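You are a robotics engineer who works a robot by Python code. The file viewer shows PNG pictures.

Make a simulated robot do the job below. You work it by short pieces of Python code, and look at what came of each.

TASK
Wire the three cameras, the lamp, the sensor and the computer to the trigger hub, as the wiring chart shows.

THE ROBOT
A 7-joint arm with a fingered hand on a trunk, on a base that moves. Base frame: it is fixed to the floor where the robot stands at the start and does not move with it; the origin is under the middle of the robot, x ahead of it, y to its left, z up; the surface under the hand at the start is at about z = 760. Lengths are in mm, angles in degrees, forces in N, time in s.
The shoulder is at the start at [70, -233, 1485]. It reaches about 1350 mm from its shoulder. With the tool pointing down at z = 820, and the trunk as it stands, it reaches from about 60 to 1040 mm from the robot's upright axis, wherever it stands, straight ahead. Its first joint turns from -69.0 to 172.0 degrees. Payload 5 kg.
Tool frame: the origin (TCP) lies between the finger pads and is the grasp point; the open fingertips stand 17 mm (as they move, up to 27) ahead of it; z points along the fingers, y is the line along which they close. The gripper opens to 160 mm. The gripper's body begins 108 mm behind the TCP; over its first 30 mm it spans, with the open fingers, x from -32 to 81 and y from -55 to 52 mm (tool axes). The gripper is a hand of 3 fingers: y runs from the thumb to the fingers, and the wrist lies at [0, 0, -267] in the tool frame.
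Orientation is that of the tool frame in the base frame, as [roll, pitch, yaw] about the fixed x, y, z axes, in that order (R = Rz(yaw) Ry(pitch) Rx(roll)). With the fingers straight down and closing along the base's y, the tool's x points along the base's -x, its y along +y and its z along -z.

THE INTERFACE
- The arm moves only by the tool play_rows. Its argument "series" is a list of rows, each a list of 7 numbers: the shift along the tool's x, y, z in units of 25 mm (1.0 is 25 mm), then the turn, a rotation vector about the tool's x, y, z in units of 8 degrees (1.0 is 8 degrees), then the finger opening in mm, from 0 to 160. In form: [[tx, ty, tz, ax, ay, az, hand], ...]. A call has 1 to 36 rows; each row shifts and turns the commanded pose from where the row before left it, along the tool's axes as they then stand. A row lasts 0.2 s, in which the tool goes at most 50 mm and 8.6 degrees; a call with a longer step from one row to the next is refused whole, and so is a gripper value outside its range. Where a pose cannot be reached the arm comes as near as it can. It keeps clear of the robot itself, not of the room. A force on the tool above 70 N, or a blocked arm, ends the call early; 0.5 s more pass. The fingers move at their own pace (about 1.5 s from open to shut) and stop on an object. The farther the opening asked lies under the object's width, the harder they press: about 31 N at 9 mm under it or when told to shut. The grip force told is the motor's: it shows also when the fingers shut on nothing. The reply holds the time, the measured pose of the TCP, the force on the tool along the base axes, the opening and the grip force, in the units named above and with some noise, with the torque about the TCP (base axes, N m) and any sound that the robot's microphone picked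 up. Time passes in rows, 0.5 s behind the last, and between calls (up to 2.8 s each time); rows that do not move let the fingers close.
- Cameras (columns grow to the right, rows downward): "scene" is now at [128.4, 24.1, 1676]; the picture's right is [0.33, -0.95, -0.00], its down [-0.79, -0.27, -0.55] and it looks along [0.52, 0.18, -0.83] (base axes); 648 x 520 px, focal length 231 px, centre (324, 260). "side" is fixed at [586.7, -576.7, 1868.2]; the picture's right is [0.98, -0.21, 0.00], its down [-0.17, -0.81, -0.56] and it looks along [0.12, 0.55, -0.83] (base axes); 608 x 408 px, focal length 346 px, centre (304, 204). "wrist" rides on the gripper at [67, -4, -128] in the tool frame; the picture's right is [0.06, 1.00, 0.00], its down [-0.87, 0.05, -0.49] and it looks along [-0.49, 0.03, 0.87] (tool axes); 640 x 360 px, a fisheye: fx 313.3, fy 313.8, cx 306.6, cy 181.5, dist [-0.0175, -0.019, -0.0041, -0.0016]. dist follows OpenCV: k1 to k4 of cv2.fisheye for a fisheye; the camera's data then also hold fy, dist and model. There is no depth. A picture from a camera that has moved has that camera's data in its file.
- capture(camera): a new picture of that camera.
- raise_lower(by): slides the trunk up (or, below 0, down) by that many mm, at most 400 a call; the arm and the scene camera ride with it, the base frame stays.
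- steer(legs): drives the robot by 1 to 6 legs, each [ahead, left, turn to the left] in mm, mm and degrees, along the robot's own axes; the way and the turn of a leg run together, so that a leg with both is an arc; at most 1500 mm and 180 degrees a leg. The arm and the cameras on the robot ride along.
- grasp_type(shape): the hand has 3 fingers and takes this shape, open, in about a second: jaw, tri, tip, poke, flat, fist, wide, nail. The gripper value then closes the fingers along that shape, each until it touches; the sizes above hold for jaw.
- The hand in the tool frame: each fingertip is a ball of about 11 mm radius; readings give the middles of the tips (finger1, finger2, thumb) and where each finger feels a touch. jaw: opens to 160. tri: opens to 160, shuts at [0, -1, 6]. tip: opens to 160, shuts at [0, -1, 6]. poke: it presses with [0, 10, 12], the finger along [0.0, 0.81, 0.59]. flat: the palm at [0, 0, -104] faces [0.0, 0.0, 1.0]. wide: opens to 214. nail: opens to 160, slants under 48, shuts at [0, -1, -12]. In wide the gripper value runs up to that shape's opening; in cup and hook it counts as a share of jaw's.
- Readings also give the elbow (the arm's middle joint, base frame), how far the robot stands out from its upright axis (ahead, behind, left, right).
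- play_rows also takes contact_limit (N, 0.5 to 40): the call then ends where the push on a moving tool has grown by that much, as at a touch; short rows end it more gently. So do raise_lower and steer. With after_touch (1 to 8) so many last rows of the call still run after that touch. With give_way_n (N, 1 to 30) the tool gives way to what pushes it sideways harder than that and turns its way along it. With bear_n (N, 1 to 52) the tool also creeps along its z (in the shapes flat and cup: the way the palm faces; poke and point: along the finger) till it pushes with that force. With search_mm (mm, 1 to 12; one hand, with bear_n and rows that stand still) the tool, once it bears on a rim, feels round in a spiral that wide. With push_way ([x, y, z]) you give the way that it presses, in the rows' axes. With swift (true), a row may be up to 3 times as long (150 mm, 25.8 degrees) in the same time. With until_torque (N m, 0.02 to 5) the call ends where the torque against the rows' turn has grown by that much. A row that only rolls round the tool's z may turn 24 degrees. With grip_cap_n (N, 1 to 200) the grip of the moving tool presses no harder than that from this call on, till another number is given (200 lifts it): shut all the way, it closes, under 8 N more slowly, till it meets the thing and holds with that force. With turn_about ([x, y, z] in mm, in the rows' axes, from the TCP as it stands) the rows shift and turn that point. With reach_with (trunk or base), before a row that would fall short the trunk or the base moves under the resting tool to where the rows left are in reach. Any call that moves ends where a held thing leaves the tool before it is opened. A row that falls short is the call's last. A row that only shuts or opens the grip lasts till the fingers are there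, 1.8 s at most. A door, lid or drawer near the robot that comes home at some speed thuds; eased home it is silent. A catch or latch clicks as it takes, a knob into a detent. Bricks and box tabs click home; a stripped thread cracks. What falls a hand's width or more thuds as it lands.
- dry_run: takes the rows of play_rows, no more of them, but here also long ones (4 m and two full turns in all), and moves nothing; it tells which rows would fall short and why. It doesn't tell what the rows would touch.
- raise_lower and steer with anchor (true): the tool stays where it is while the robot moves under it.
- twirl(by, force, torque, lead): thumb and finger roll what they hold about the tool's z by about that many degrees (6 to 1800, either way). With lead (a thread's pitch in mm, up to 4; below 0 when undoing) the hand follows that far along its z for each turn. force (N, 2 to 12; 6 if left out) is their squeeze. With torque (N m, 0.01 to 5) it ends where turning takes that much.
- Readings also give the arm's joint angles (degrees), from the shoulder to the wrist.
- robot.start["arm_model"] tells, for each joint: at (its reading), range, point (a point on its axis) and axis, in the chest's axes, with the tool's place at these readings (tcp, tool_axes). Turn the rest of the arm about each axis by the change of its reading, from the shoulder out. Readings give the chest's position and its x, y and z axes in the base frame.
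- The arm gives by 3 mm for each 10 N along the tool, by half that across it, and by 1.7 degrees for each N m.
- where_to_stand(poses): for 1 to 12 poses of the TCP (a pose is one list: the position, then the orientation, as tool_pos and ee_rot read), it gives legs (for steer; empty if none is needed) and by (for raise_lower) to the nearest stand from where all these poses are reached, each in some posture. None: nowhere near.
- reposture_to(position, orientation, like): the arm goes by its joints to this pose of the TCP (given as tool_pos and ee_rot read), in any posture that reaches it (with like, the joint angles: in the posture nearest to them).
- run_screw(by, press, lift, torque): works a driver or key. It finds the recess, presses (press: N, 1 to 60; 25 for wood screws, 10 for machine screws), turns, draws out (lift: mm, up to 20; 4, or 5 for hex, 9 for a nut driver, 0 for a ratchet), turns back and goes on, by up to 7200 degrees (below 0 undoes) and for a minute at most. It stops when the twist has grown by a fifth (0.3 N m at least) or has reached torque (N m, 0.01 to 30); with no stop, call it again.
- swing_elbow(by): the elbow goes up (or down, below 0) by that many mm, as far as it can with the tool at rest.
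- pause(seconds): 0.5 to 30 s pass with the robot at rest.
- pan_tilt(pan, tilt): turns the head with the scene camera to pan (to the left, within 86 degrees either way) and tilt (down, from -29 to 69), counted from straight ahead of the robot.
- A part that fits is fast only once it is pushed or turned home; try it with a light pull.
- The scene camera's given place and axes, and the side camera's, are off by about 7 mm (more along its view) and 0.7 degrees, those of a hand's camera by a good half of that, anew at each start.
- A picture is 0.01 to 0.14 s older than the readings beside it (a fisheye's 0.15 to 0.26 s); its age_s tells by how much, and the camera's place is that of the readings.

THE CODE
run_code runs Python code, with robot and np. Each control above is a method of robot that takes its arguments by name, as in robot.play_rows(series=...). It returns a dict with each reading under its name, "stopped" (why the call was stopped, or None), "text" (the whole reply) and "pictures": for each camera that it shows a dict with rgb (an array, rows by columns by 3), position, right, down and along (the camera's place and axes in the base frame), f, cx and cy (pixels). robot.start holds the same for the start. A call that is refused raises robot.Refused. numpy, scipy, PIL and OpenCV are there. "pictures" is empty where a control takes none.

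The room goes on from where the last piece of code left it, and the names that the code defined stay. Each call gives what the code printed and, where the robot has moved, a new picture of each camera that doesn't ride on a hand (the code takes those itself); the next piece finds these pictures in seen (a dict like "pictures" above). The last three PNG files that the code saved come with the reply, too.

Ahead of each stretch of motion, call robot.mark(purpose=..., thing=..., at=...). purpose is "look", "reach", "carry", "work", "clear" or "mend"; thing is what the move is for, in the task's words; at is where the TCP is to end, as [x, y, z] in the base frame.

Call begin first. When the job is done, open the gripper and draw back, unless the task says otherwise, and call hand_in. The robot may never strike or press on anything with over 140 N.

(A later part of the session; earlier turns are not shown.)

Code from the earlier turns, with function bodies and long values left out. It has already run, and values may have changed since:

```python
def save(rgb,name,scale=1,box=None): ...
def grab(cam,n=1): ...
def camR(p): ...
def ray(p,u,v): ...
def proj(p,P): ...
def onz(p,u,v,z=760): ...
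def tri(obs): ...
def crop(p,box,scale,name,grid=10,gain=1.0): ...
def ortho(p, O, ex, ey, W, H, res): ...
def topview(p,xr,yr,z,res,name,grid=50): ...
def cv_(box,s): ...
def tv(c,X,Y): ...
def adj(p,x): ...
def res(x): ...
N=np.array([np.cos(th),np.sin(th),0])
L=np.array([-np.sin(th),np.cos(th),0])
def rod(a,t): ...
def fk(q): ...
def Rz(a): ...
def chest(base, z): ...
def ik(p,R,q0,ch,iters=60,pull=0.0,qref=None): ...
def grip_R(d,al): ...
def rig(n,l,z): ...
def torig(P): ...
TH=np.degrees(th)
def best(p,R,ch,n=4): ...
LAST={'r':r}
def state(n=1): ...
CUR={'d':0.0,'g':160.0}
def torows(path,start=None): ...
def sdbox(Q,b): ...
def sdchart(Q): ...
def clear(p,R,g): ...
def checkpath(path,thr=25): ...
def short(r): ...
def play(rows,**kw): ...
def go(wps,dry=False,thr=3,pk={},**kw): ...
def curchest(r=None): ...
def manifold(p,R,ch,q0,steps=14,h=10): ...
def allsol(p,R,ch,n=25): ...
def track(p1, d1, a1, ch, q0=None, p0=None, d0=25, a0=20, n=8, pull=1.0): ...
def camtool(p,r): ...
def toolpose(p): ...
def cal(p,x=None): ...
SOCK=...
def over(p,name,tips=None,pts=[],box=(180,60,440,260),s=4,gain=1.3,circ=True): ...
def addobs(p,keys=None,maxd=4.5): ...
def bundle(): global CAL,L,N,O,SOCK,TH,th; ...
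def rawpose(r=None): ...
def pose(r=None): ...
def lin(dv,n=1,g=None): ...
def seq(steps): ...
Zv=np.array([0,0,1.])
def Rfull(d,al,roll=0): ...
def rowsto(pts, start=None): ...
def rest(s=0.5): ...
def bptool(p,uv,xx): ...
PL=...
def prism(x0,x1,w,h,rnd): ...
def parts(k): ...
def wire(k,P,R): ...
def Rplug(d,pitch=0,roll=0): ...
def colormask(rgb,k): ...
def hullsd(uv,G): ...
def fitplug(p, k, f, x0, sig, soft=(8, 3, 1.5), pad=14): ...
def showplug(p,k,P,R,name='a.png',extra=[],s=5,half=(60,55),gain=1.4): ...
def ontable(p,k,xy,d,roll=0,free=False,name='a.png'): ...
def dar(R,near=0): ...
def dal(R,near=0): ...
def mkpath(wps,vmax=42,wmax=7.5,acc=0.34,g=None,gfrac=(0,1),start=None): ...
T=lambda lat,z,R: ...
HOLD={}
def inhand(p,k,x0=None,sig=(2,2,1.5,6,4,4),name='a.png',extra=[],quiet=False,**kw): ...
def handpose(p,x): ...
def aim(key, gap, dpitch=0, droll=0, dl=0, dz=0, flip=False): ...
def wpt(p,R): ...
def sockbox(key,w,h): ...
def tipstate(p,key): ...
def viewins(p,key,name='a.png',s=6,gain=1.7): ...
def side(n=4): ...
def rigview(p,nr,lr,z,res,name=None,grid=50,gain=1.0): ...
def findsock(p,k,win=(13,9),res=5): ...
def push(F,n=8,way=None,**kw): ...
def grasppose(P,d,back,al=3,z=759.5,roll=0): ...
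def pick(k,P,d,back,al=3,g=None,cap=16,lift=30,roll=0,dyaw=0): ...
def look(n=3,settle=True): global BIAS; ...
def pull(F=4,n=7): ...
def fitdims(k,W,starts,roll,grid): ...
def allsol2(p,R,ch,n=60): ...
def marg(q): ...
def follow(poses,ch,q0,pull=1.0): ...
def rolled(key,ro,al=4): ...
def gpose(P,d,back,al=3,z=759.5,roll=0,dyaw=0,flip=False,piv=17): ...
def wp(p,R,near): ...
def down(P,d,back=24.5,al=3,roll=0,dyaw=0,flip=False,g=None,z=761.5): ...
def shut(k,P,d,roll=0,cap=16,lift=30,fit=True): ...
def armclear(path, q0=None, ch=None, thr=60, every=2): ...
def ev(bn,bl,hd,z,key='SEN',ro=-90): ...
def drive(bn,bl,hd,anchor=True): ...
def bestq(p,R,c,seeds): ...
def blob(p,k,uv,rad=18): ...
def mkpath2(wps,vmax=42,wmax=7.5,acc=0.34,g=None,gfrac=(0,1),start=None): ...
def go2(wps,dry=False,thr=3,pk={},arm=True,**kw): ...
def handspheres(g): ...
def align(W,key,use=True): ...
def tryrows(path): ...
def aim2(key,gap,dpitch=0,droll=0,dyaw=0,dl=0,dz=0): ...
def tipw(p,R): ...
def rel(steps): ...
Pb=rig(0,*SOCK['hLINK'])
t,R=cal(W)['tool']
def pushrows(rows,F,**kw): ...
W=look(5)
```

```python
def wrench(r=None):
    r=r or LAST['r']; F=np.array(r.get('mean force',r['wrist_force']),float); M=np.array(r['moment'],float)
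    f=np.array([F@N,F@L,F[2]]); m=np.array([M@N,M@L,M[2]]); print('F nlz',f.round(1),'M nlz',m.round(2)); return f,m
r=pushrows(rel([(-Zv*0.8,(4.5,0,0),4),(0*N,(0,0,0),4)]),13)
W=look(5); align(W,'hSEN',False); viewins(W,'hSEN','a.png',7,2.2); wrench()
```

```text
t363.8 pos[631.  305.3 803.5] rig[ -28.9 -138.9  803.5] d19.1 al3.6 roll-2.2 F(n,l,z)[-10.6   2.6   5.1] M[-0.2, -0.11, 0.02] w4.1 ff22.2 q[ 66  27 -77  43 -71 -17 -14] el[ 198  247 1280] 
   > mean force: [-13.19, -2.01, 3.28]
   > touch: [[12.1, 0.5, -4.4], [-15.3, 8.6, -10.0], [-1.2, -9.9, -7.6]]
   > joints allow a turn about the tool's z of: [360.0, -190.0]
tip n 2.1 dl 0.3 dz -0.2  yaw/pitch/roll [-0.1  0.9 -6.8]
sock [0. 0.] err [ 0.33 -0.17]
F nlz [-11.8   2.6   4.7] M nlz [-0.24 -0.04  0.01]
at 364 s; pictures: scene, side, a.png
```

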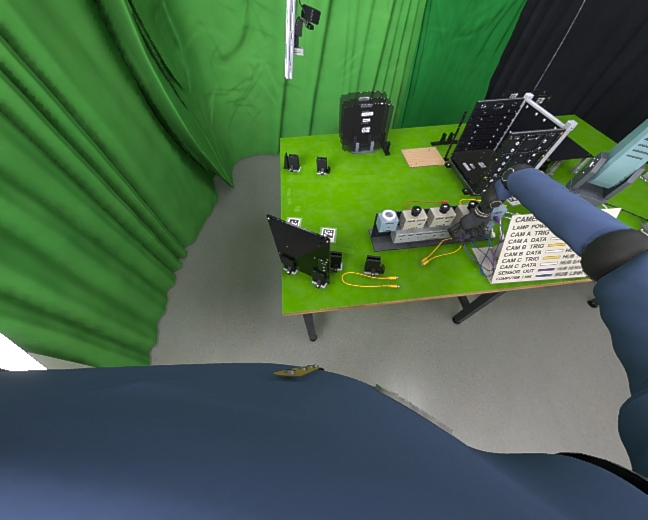

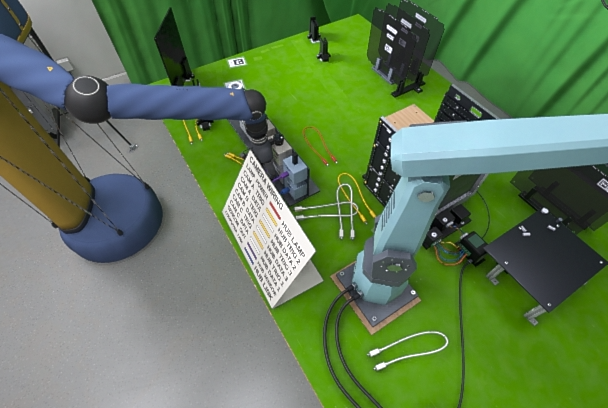

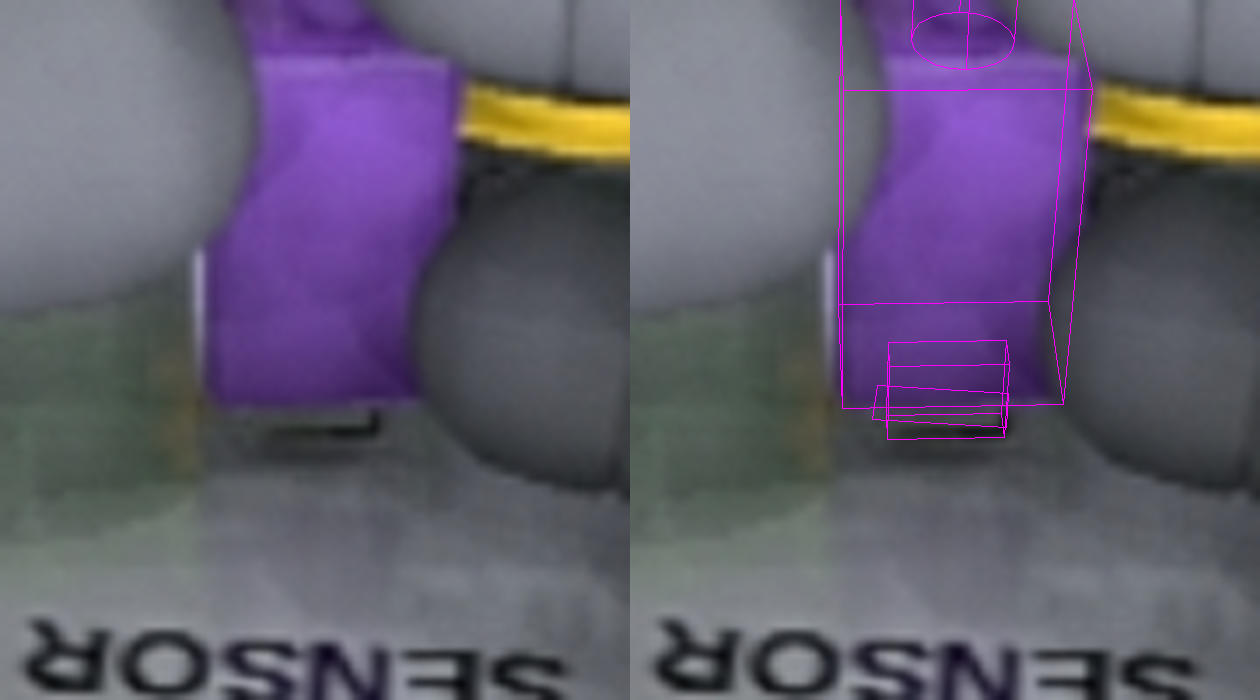

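```python
r=pushrows(rel([(-Zv*1.4+L*0.9,(4,0,0),4),(0*N,(0,0,0),5)]),18)
W=look(5); align(W,'hSEN',False); viewins(W,'hSEN','a.png',7,2.2); wrench()
```

```text
t366.4 pos[634.1 307.1 803.4] rig[ -25.4 -138.4  803.4] d19.0 al3.5 roll1.4 F(n,l,z)[-19.5   0.7  10.4] M[-0.44, -0.23, -0.22] w3.9 ff21.7 q[ 66  26 -76  39 -72 -14 -16] el[ 201  259 1284] 
   > mean force: [-18.11, -5.24, 9.18]
   > touch: [[12.3, 0.9, -4.6], [-15.5, 8.2, -9.7], [-0.9, -8.5, -7.8]]
   > joints allow a turn about the tool's z of: [360.0, -190.0]
tip n 2.6 dl 0.8 dz 0.9  yaw/pitch/roll [-0.1  0.8 -3.3]
sock [0. 0.] err [0.77 0.9 ]
F nlz [-18.5   1.3   9.7] M nlz [-0.49 -0.07 -0.2 ]
at 367 s; pictures: scene, side, a.png
```

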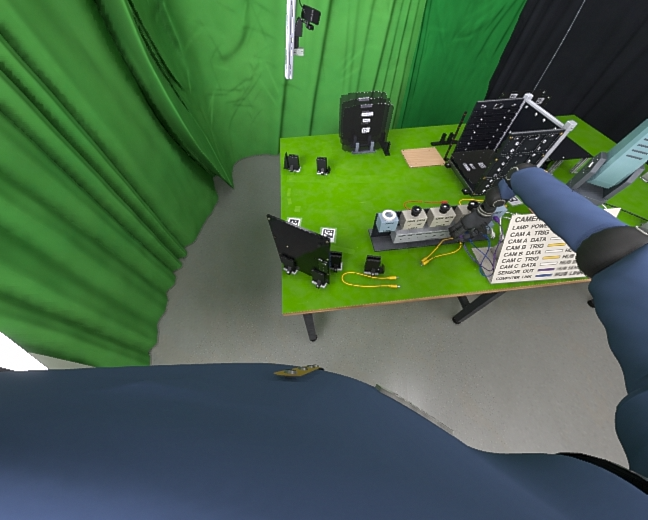

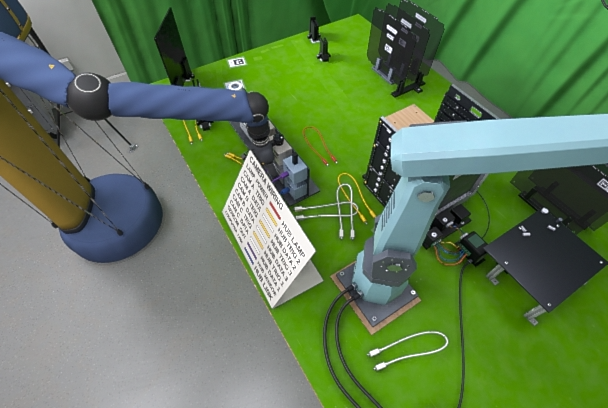

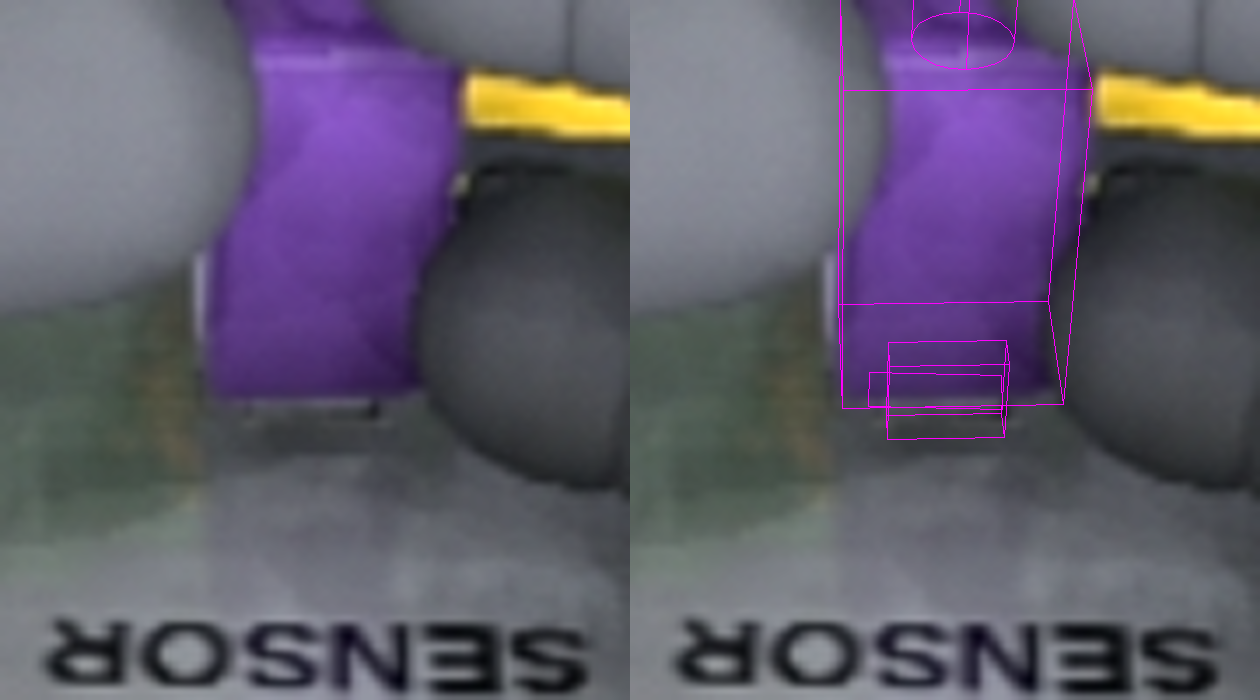

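```python
r=pushrows(rel([(Zv*1.2,(-4.5,1.2,2.5),4),(0*N,(0,0,0),5)]),22,grip_cap_n=26)
W=look(5); align(W,'hSEN',False); x=inhand(W,'purple',HOLD['x'],sig=(3,2,1.0,10,2.5,4),name=None); viewins(W,'hSEN','a.png',7,2.2); wrench()
```

```text
t368.8 pos[632.7 306.1 803. ] rig[ -27.  -138.7  803. ] d21.6 al4.3 roll-2.6 F(n,l,z)[-22.6   2.1   5.8] M[-0.08, -0.17, -0.17] w3.5 ff25.6 q[ 66  28 -77  44 -70 -17 -16] el[ 194  246 1281] 
   > mean force: [-21.64, -5.8, 6.46]
   > touch: [[12.2, 2.2, -4.2], [-14.6, 8.3, -9.4], [-1.7, -14.6, -8.9]]
   > joints allow a turn about the tool's z of: [360.0, -190.0]
tip n 3.0 dl -0.8 dz 0.0  yaw/pitch/roll [ 2.4 -0.  -7.2]
sock [0. 0.] err [-0.83  0.04]
in hand [-21.2  -0.9  -5.4   0.6   3.8  -4.2] rms 0.027
F nlz [-23.1   2.3   6. ] M nlz [-0.13 -0.15 -0.14]
at 369 s; pictures: scene, side, a.png
```

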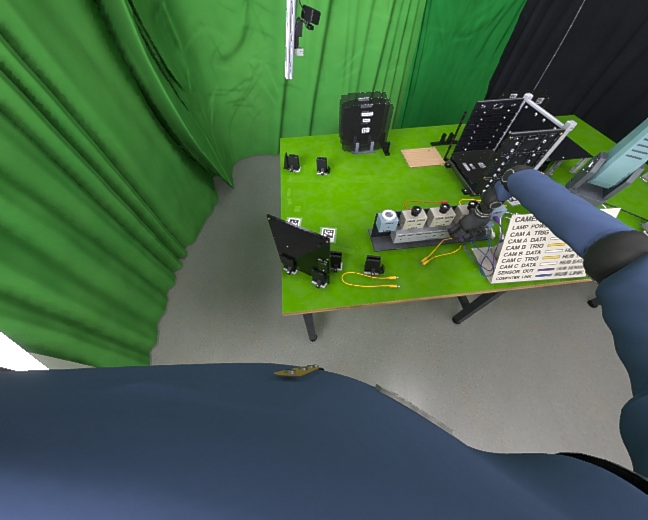

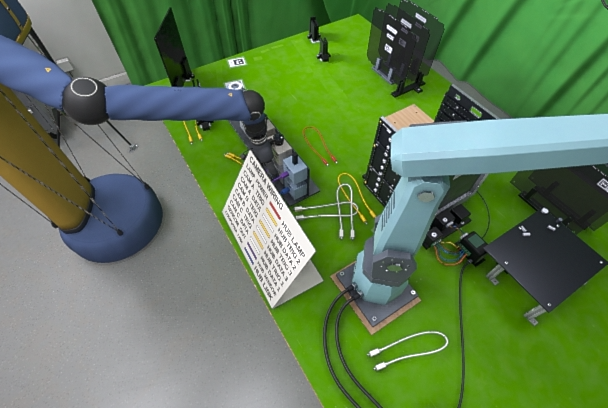

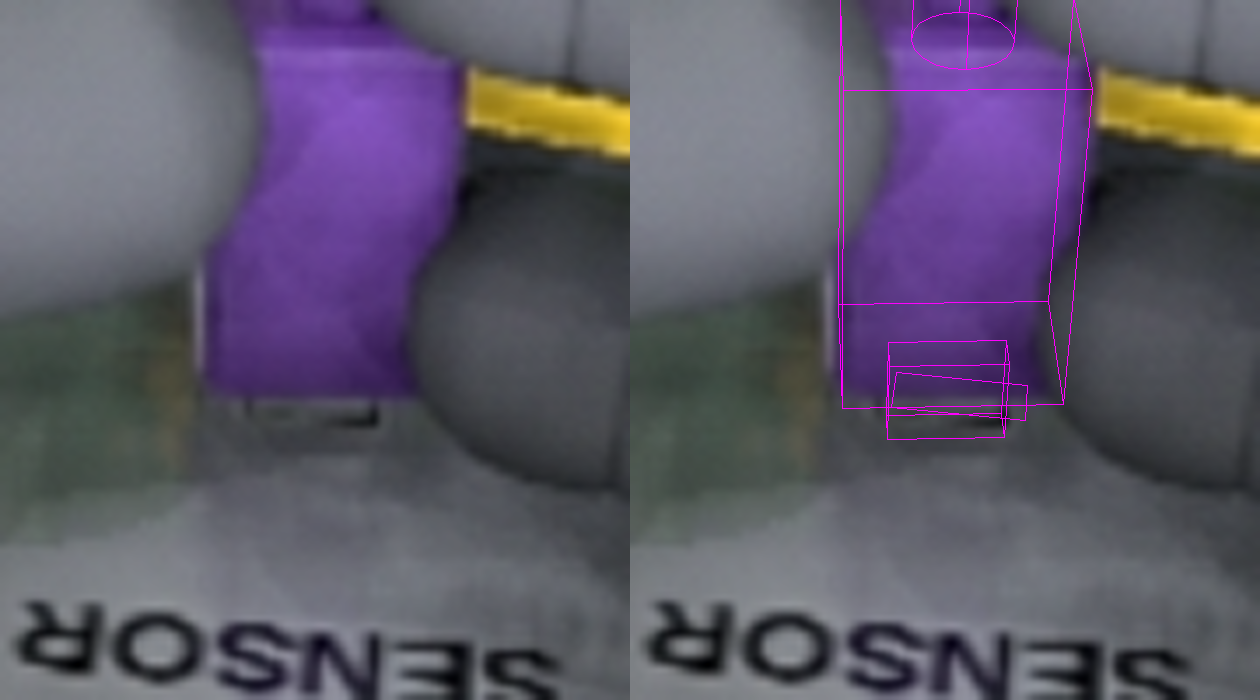

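```python
ps=rig(-140,-92,765)
robot.mark(purpose='mend',thing='purple plug, grip anew',at=[float(v) for v in ps])
r=play(seq([(-N*12,2,None),(-N*14+Zv*3,1,None)]),grip_cap_n=16)
r=go2([(rig(-105,-105,800),20,4,0),(ps,20,4,2)])
r=play(lin([0,0,0],3),bear_n=2.5)
r=play(lin(Zv*1.5,1,25))
W=look(3); P,d=ontable(W,'purple',rig(-130,-92,0)[:2],20,name='a.png'); save(np.clip(W['rgb']*1.3,0,255),'b.png',2)
t,R=W['tool']; print(R.T@(P-t))
```

```text
t370.4 pos[614.1 296.1 804.9] rig[ -48.  -141.7  804.9] d21.8 al4.7 roll-2.6 F(n,l,z)[-0.6 -0.1  0.4] M[0.01, -0.04, 0.0] w3.5 ff16.4 q[ 65  31 -76  51 -70 -18 -13] el[ 175  214 1277] 
   > touch: [[11.9, 2.1, -2.9], [-14.7, 7.3, -9.3], [-1.5, -9.0, -7.7]]
   > joints allow a turn about the tool's z of: [360.0, -190.0]
t371.9 pos[511.9 313.3 765.6] rig[-138.1  -90.6  765.6] d20.1 al4.1 roll2.2 F(n,l,z)[ 0.2 -0.2  0.8] M[-0.01, 0.02, -0.03] w3.4 ff16.2 q[ 57  39 -73  67 -70 -18  -5] el[ 102  154 1242] 
   > touch: [[10.7, 2.4, -2.0], [-15.0, 7.2, -8.7], [-1.7, -8.7, -8.4]]
   > joints allow a turn about the tool's z of: [190.0, -200.0]
t372.8 pos[511.5 313.1 763.7] rig[-138.5  -90.6  763.7] d20.1 al4.1 roll2.3 F(n,l,z)[ 0.  -1.1  2.7] M[0.05, 0.0, 0.02] w3.3 ff16.1 q[ 57  39 -73  67 -70 -18  -5] el[ 102  150 1241] 
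   > mean force: [0.42, -0.39, 0.55]
   > touch: [[12.1, 1.7, -2.9], [-14.7, 6.8, -9.0], [-2.0, -8.6, -9.3]]
   > joints allow a turn about the tool's z of: [190.0, -200.0]
t373.5 pos[511.2 312.8 763.6] rig[-138.9  -90.8  763.6] d20.1 al4.1 roll2.3 F(n,l,z)[-0.9 -0.3 -0.3] M[0.04, 0.04, -0.01] w16.9 ff0.0 q[ 57  39 -73  67 -70 -18  -5] el[ 102  151 1241] 
   > joints allow a turn about the tool's z of: [190.0, -200.0]
purple mid [529.9 329.3  33.1] front [540.8 336.4 764.4] rms 0.102
[-35.22342956   9.58844109   1.9544268 ]
at 374 s; pictures: scene, side, a.png, b.png
```

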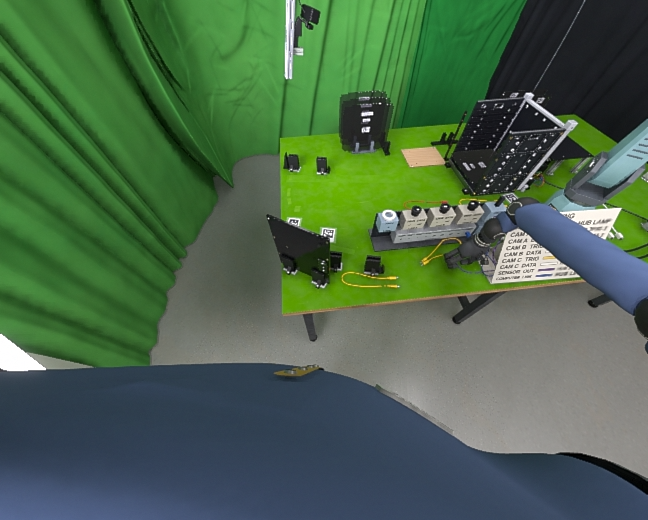

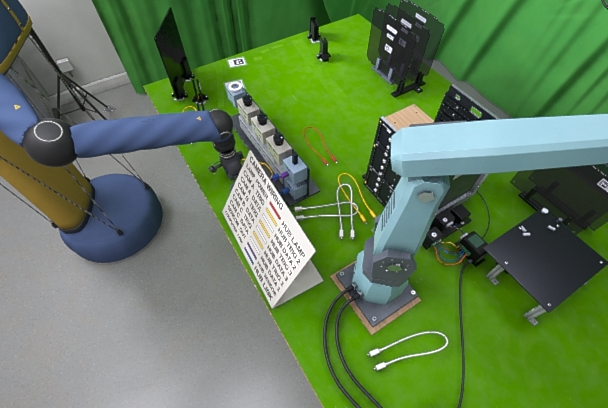

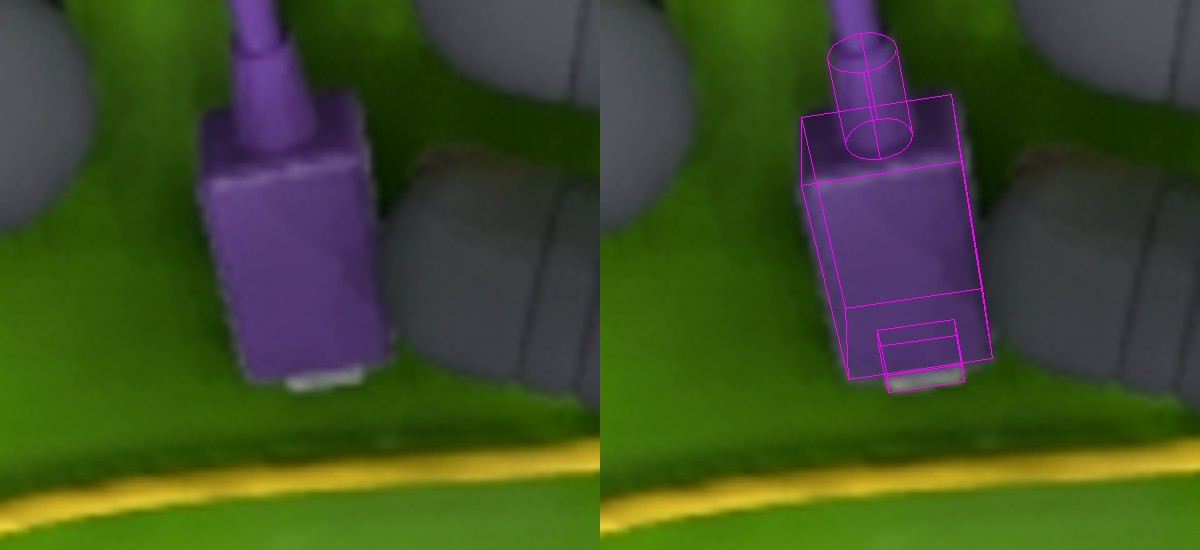

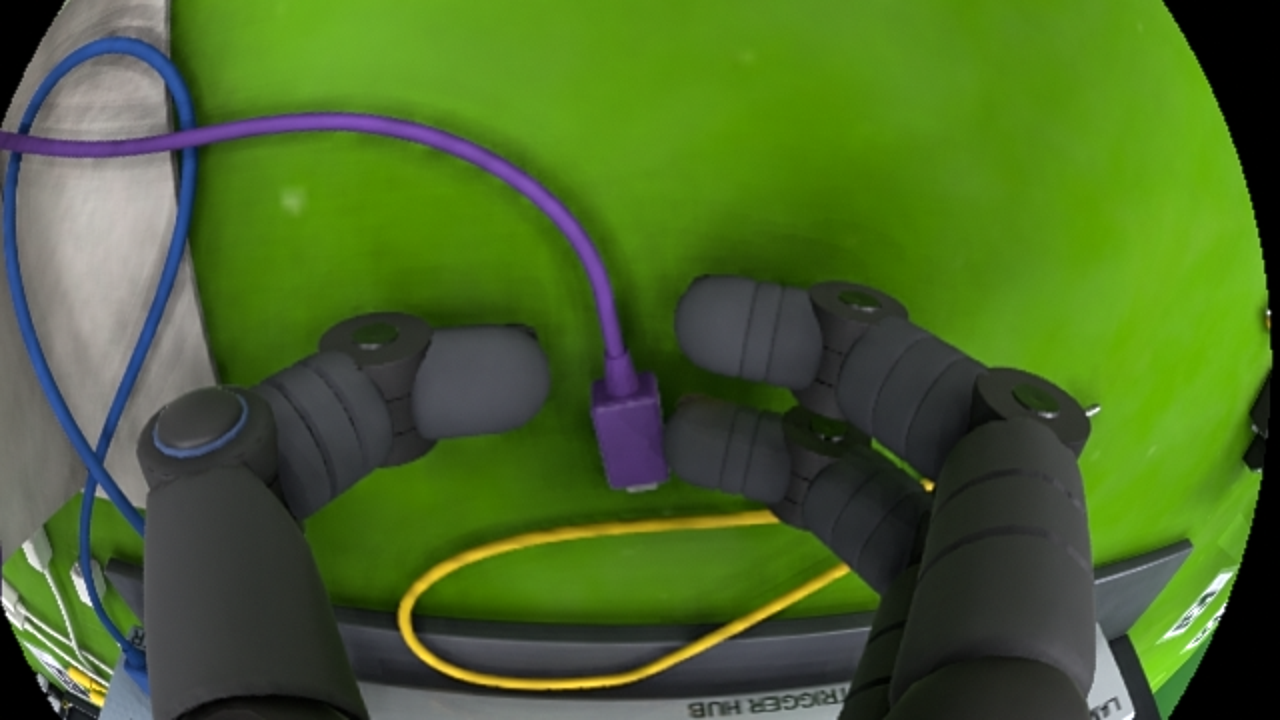

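```python
p,R=pose(); pg,Rg=gpose(P,d,26,4.0,761.8,-3.5)
r=play(rowsto([(p+Zv*5+L*3+N*3,R,27,1),(pg+Zv*5,Rg,25,3),(pg,Rg,25,1)]))
W=look(3); P,d=ontable(W,'purple',(P-Rplug(d)[:,0]*13)[:2],d,name='a.png'); t,R=W['tool']; print(R.T@(P-t),t[2],d,CUR['d'])
```

```text
t375.8 pos[520.  324.  761.9] rig[-126.8  -83.3  761.9] d33.0 al3.9 roll-3.6 F(n,l,z)[ 0.2  0.2 -0.3] M[-0.02, 0.02, 0.0] w26.0 ff0.1 q[ 58  39 -77  69 -68 -23 -15] el[ 113  156 1250] 
   > joints allow a turn about the tool's z of: [200.0, -190.0]
purple mid [536.1 340.5  48. ] front [544.7 350.2 764.4] rms 0.128
[-36.65044212   9.16043115  -0.20233895] 762.2501150020323 48.04258404800474 32.95482372412502
at 376 s; pictures: scene, side, a.png
```

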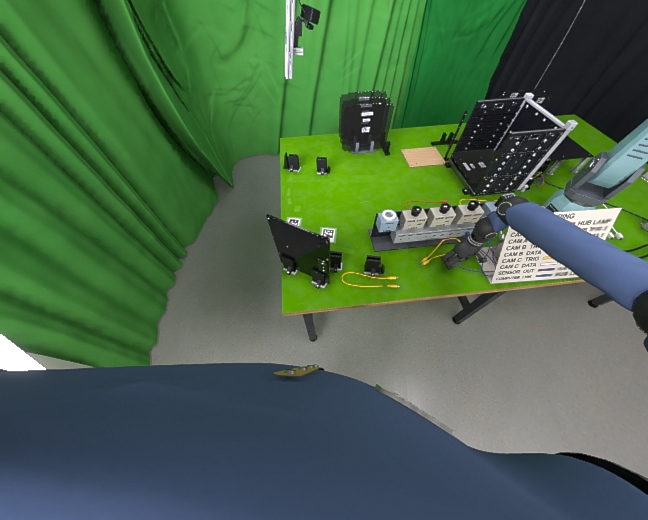

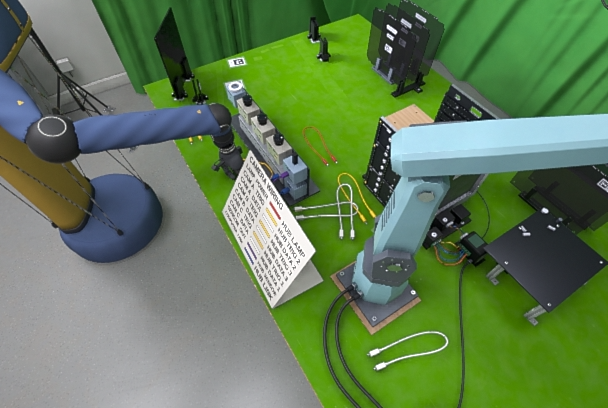

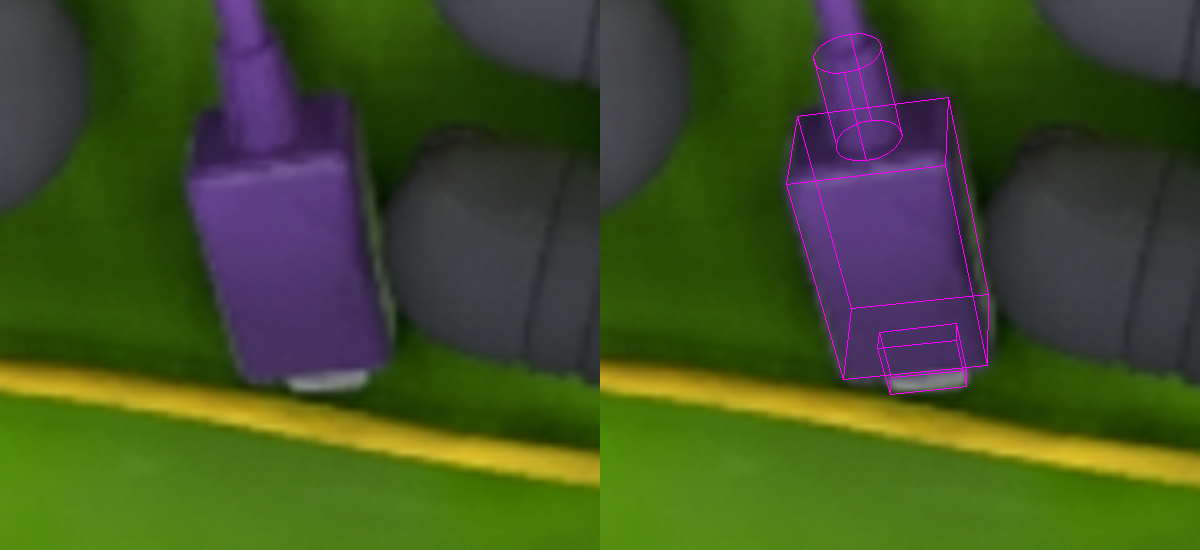

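```python
p,R=pose(); pg,Rg=gpose(P+L*6,d+8,26,4.0,781,-3.5)
r=play(rowsto([(p+Zv*13,R,27,1),(pg,Rg,26,3)]))
W=look(3); P,d=ontable(W,'purple',(P-Rplug(d)[:,0]*13+L*8)[:2],d+10,name='a.png'); t,R=W['tool']; print(R.T@(P-t),t[2],d,CUR['d']); save(np.clip(W['rgb']*1.3,0,255),'b.png',2)
```

```text
t377.5 pos[526.9 334.8 781.6] rig[-116.6  -75.5  781.6] d56.3 al3.9 roll-3.6 F(n,l,z)[-0.9 -1.2  0.1] M[0.01, -0.02, 0.01] w26.0 ff0.1 q[ 61  39 -80  69 -68 -18 -37] el[ 120  158 1265] 
   > joints allow a turn about the tool's z of: [220.0, -160.0]
purple mid [533.9 342.1  47.7] front [542.7 351.7 764.4] rms 0.098
[-20.44057926  -3.16595965  18.7852376 ] 781.4583862650501 47.74943112800509 56.25482372412503
at 378 s; pictures: scene, side, a.png, b.png
```

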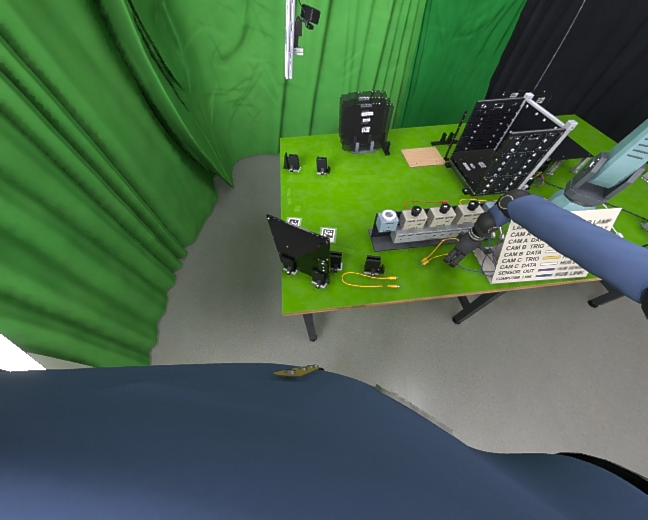

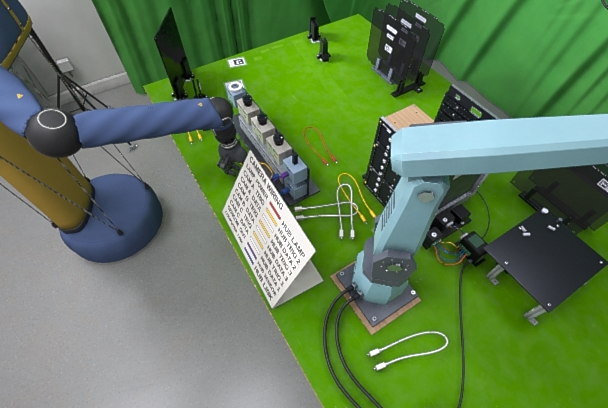

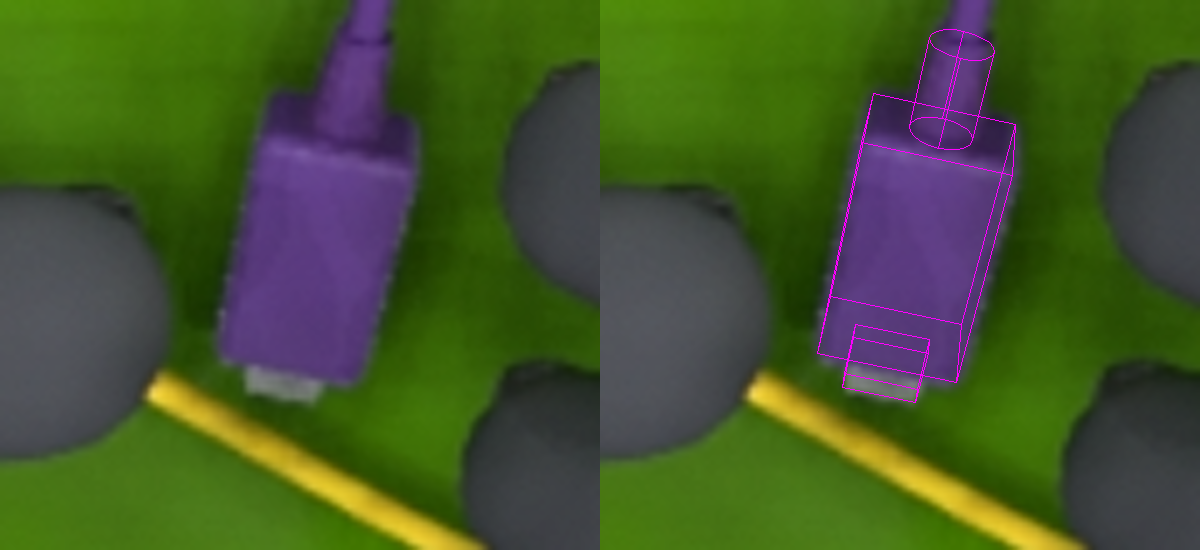

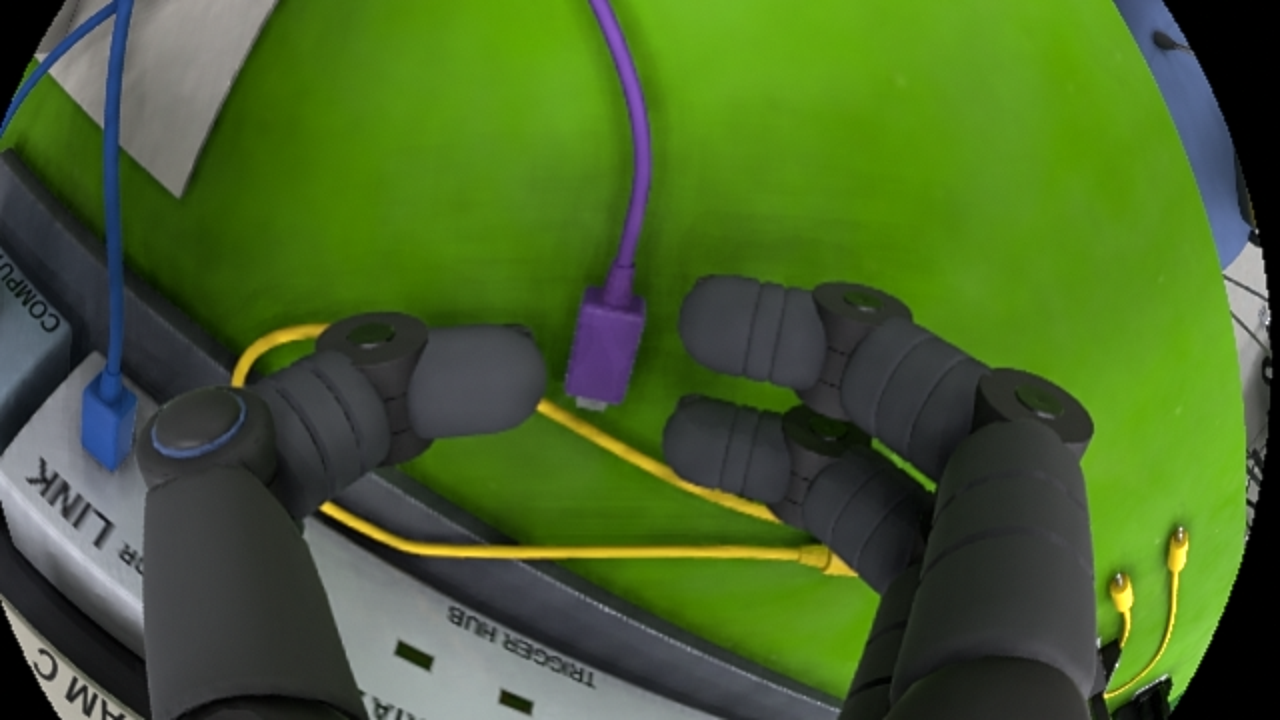

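```python
pg,Rg=gpose(P,d,26,4.0,762,-3.5)
r=play(rowsto([(pg+Zv*9,Rg,24,2),(pg,Rg,24,2)]))
W=look(2); P,d=ontable(W,'purple',(P-Rplug(d)[:,0]*13)[:2],d,name=None); t,R=W['tool']; xt=R.T@(P-t); print(xt,t[2],d,CUR['d'])
if abs(xt[0]+26)>1.0: r=play(seq([(R[:,0]*[1,1,0]*(xt[0]+26),1,None)]))
r=play(lin([0,0,0],1,0),grip_cap_n=5)
r=play(seq([(0*Zv,1,0),(Zv*14,2,0),(Zv*16,1,0)]),grip_cap_n=16); print(r['fingertips'])
W=look(4); x=inhand(W,'purple',[-26,-0.5,-2.5,0,4,0],sig=(2,2,1.0,10,2,6)); HOLD['x']=x
crop(W,(275,165,335,245),13,'b.png',0,1.6)
```

```text
t379.1 pos[526.4 333.1 760.6] rig[-117.7  -77.   760.6] d48.0 al4.0 roll-3.2 F(n,l,z)[ 0.3 -0.4 -0.5] M[-0.02, -0.03, -0.03] w25.2 ff0.1 q[ 60  38 -79  68 -67 -20 -30] el[ 119  163 1254] 
   > joints allow a turn about the tool's z of: [220.0, -170.0]
purple mid [534.5 341.1  48.1] front [543.2 350.8 764.4] rms 0.121
[-25.26755772  -1.46731468  -1.77716031] 760.7300247773262 48.06775036030365 47.97654803080715
t380.7 pos[525.4 333.2 760.7] rig[-118.5  -76.6  760.7] d48.0 al3.9 roll-3.3 F(n,l,z)[-0.2  0.2 -0.4] M[0.0, -0.02, 0.03] w10.0 ff0.0 q[ 60  38 -79  68 -67 -20 -30] el[ 119  163 1254] 
   > mean force: [0.08, 0.09, 0.23]
   > touch: [[12.9, 0.5, -7.2], -, [0.2, -10.2, -9.8]]
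   > joints allow a turn about the tool's z of: [220.0, -170.0]
t382.2 pos[524.2 333.2 791. ] rig[-119.6  -76.2  791. ] d48.0 al4.0 roll-3.3 F(n,l,z)[0.2 0.2 1. ] M[0.0, 0.04, -0.01] w4.8 ff14.2 q[ 61  39 -78  70 -70 -20 -28] el[ 117  151 1266] 
   > touch: [[9.9, 0.8, -4.2], [-15.0, 8.1, -8.8], [-2.2, -9.3, -8.3]]
   > joints allow a turn about the tool's z of: [210.0, -170.0]
[[15.5, 8.1, -11.1], [-15.5, 16.1, -10.9], [0.1, -16.5, -12.3]]
in hand [-25.7  -1.2  -2.9   0.2   2.4  -6. ] rms 0.06
at 383 s; pictures: scene, side, a.png, b.png
```

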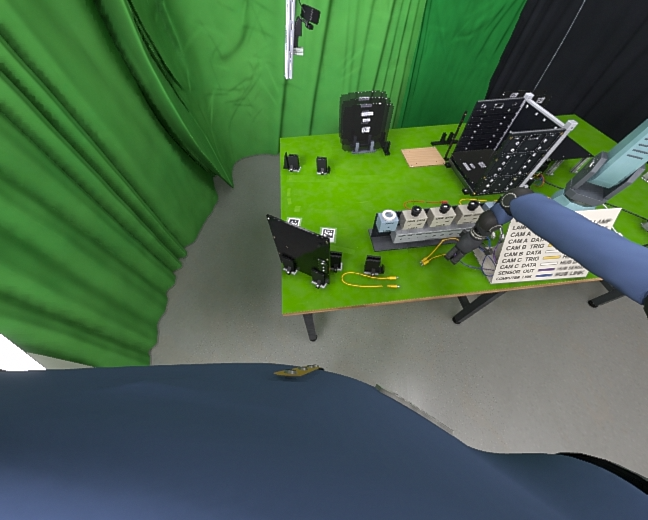

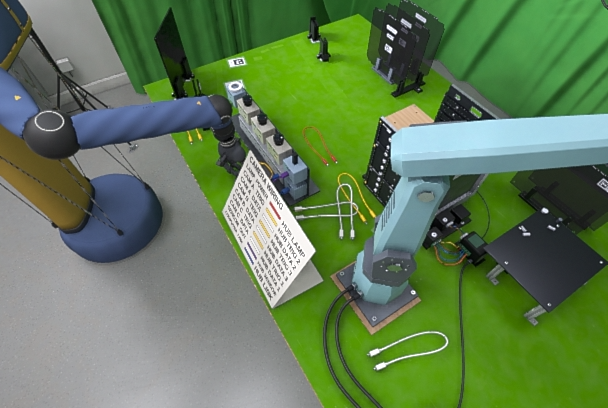

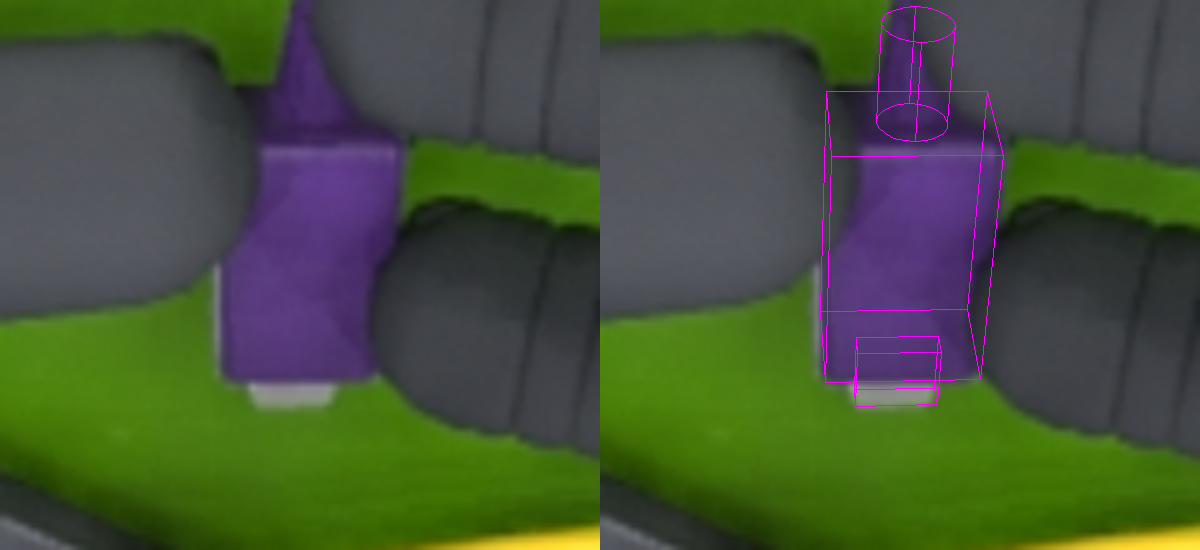

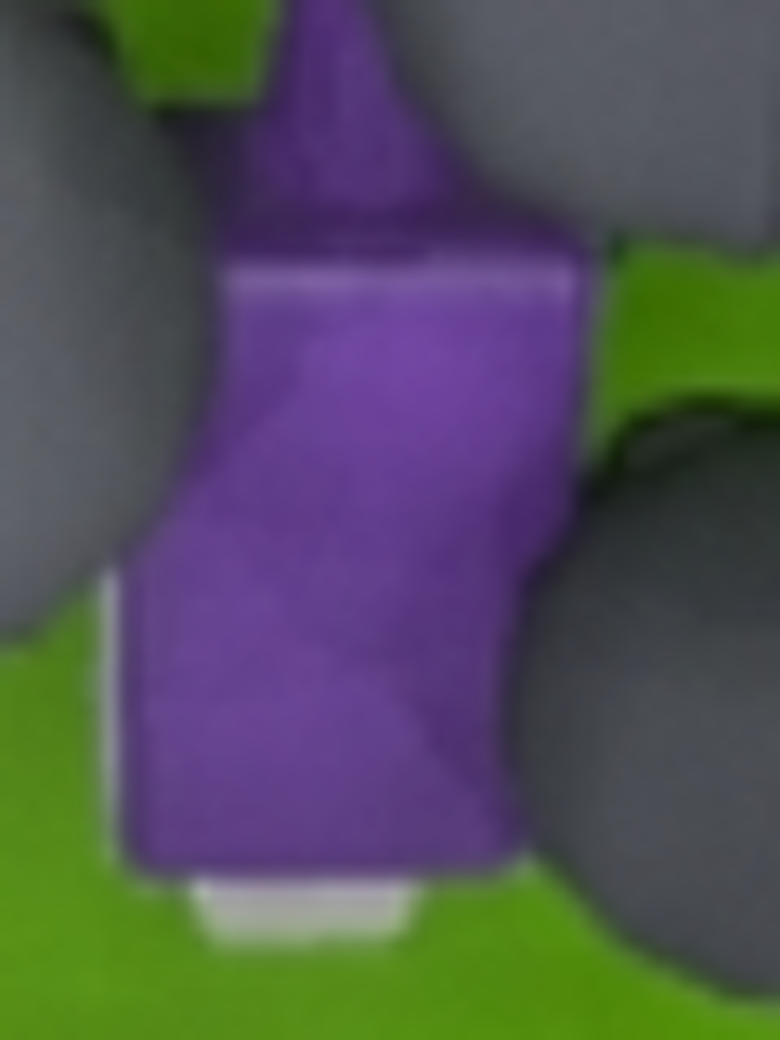

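```python
HOLD['x']=np.array([-25.9,-1.2,-2.6,0.2,3.2,-5.5])
pa,Ra=aim2('hSEN',3.5,-0.8,-5,-3,0,0.5); print(dar(Ra),torig(pa),clear(pa,Ra,10)['rig'])
robot.mark(purpose='carry',thing='purple plug to HUB SENSOR',at=[float(v) for v in pa+N*10])
r=go2([(rig(-70,-128,812),25,3,0),(pa-N*10+Zv*1,Ra),(pa,Ra)],thr=1)
W=look(5); align(W,'hSEN',False); viewins(W,'hSEN','a.png',7,2.2); wrench()
```

```text
(np.float64(16.82450038165524), np.float64(2.3982112655796857), np.float64(0.5083232276933309)) [ -36.14894171 -136.5709954   806.65504994] 5.848607544535504
near: {'rig': (6, 6), 'lens': (17, 6)}
t384.4 pos[623.8 303.4 806.3] rig[ -36.3 -138.3  806.3] d16.5 al2.4 roll0.4 F(n,l,z)[0.1 0.2 0. ] M[-0.03, 0.01, 0.03] w4.2 ff15.7 q[ 65  28 -74  42 -73 -17 -12] el[ 191  244 1276] 
   > touch: [[10.2, 1.9, -2.5], [-14.5, 8.7, -8.9], [-2.3, -7.6, -6.9]]
   > joints allow a turn about the tool's z of: [360.0, -200.0]
tip n -4.5 dl -2.0 dz 0.5  yaw/pitch/roll [-3.3  0.5 -5.3]
sock [0. 0.] err [-1.96  0.53]
F nlz [-0.   0.4 -0.1] M nlz [ 0.02 -0.01  0.02]
at 385 s; pictures: scene, side, a.png
```

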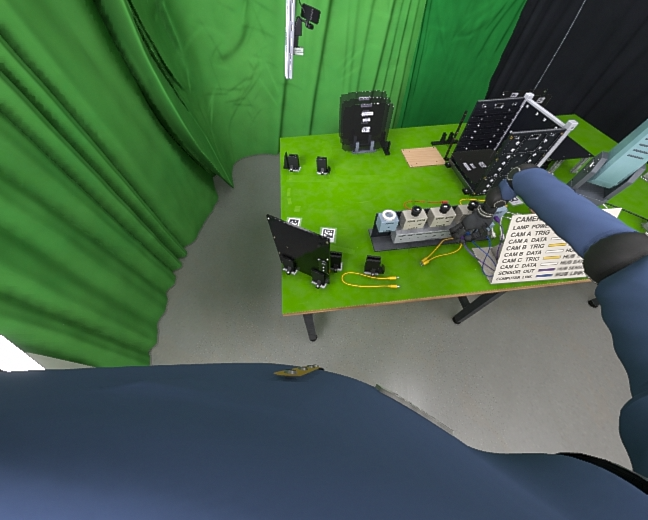

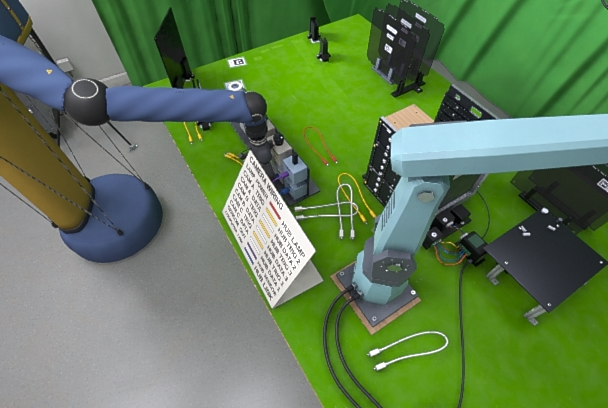

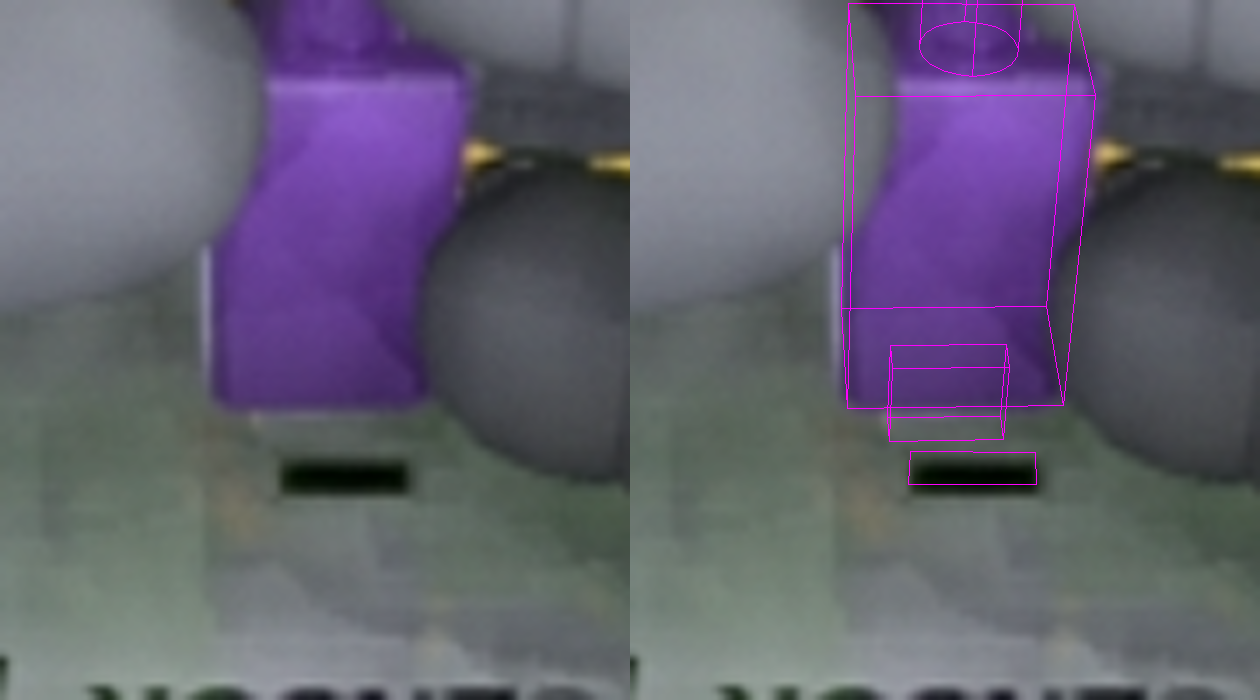

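```python
n0,c=align(W,'hSEN')
robot.mark(purpose='work',thing='purple plug into HUB SENSOR',at=[float(v) for v in pose()[0]+N*11])
r=play(rel([(L*c[0]+Zv*c[1]+N*2,(1.5,0,0),2),(N*6,(0,0,0),3)]),contact_limit=4)
W=look(5); align(W,'hSEN',False); viewins(W,'hSEN','a.png',7,2.2); wrench()
```

```text
tip n -4.5 dl -2.0 dz 0.5  yaw/pitch/roll [-3.3  0.5 -5.3]
sock [0.23 0.93] err [-2.19 -0.4 ]
t386.5 pos[627.5 306.  807. ] rig[ -31.9 -137.   807. ] d16.6 al2.6 roll2.1 F(n,l,z)[-0.8 -0.9  0.7] M[-0.03, -0.04, -0.02] w3.7 ff15.5 q[ 66  27 -74  40 -74 -15 -14] el[ 197  253 1281] STOP:stopped in row 5: the force on the tool changed by as much as was asked; the commanded pose now lies on the row's line, as far along as the tool got
   > touch: [[9.7, 1.0, -3.0], [-15.4, 8.2, -7.1], [-3.4, -9.0, -6.0]]
   > joints allow a turn about the tool's z of: [360.0, -200.0]
   > stopped in row 5: the force on the tool changed by as much as was asked; the commanded pose now lies on the row's line, as far along as the tool got
tip n -0.4 dl -0.8 dz 3.0  yaw/pitch/roll [-3.4  0.4 -3.7]
sock [0. 0.] err [-0.81  2.98]
F nlz [-0.8 -0.9  0.5] M nlz [-0.01 -0.03 -0.01]
at 387 s; pictures: scene, side, a.png
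```

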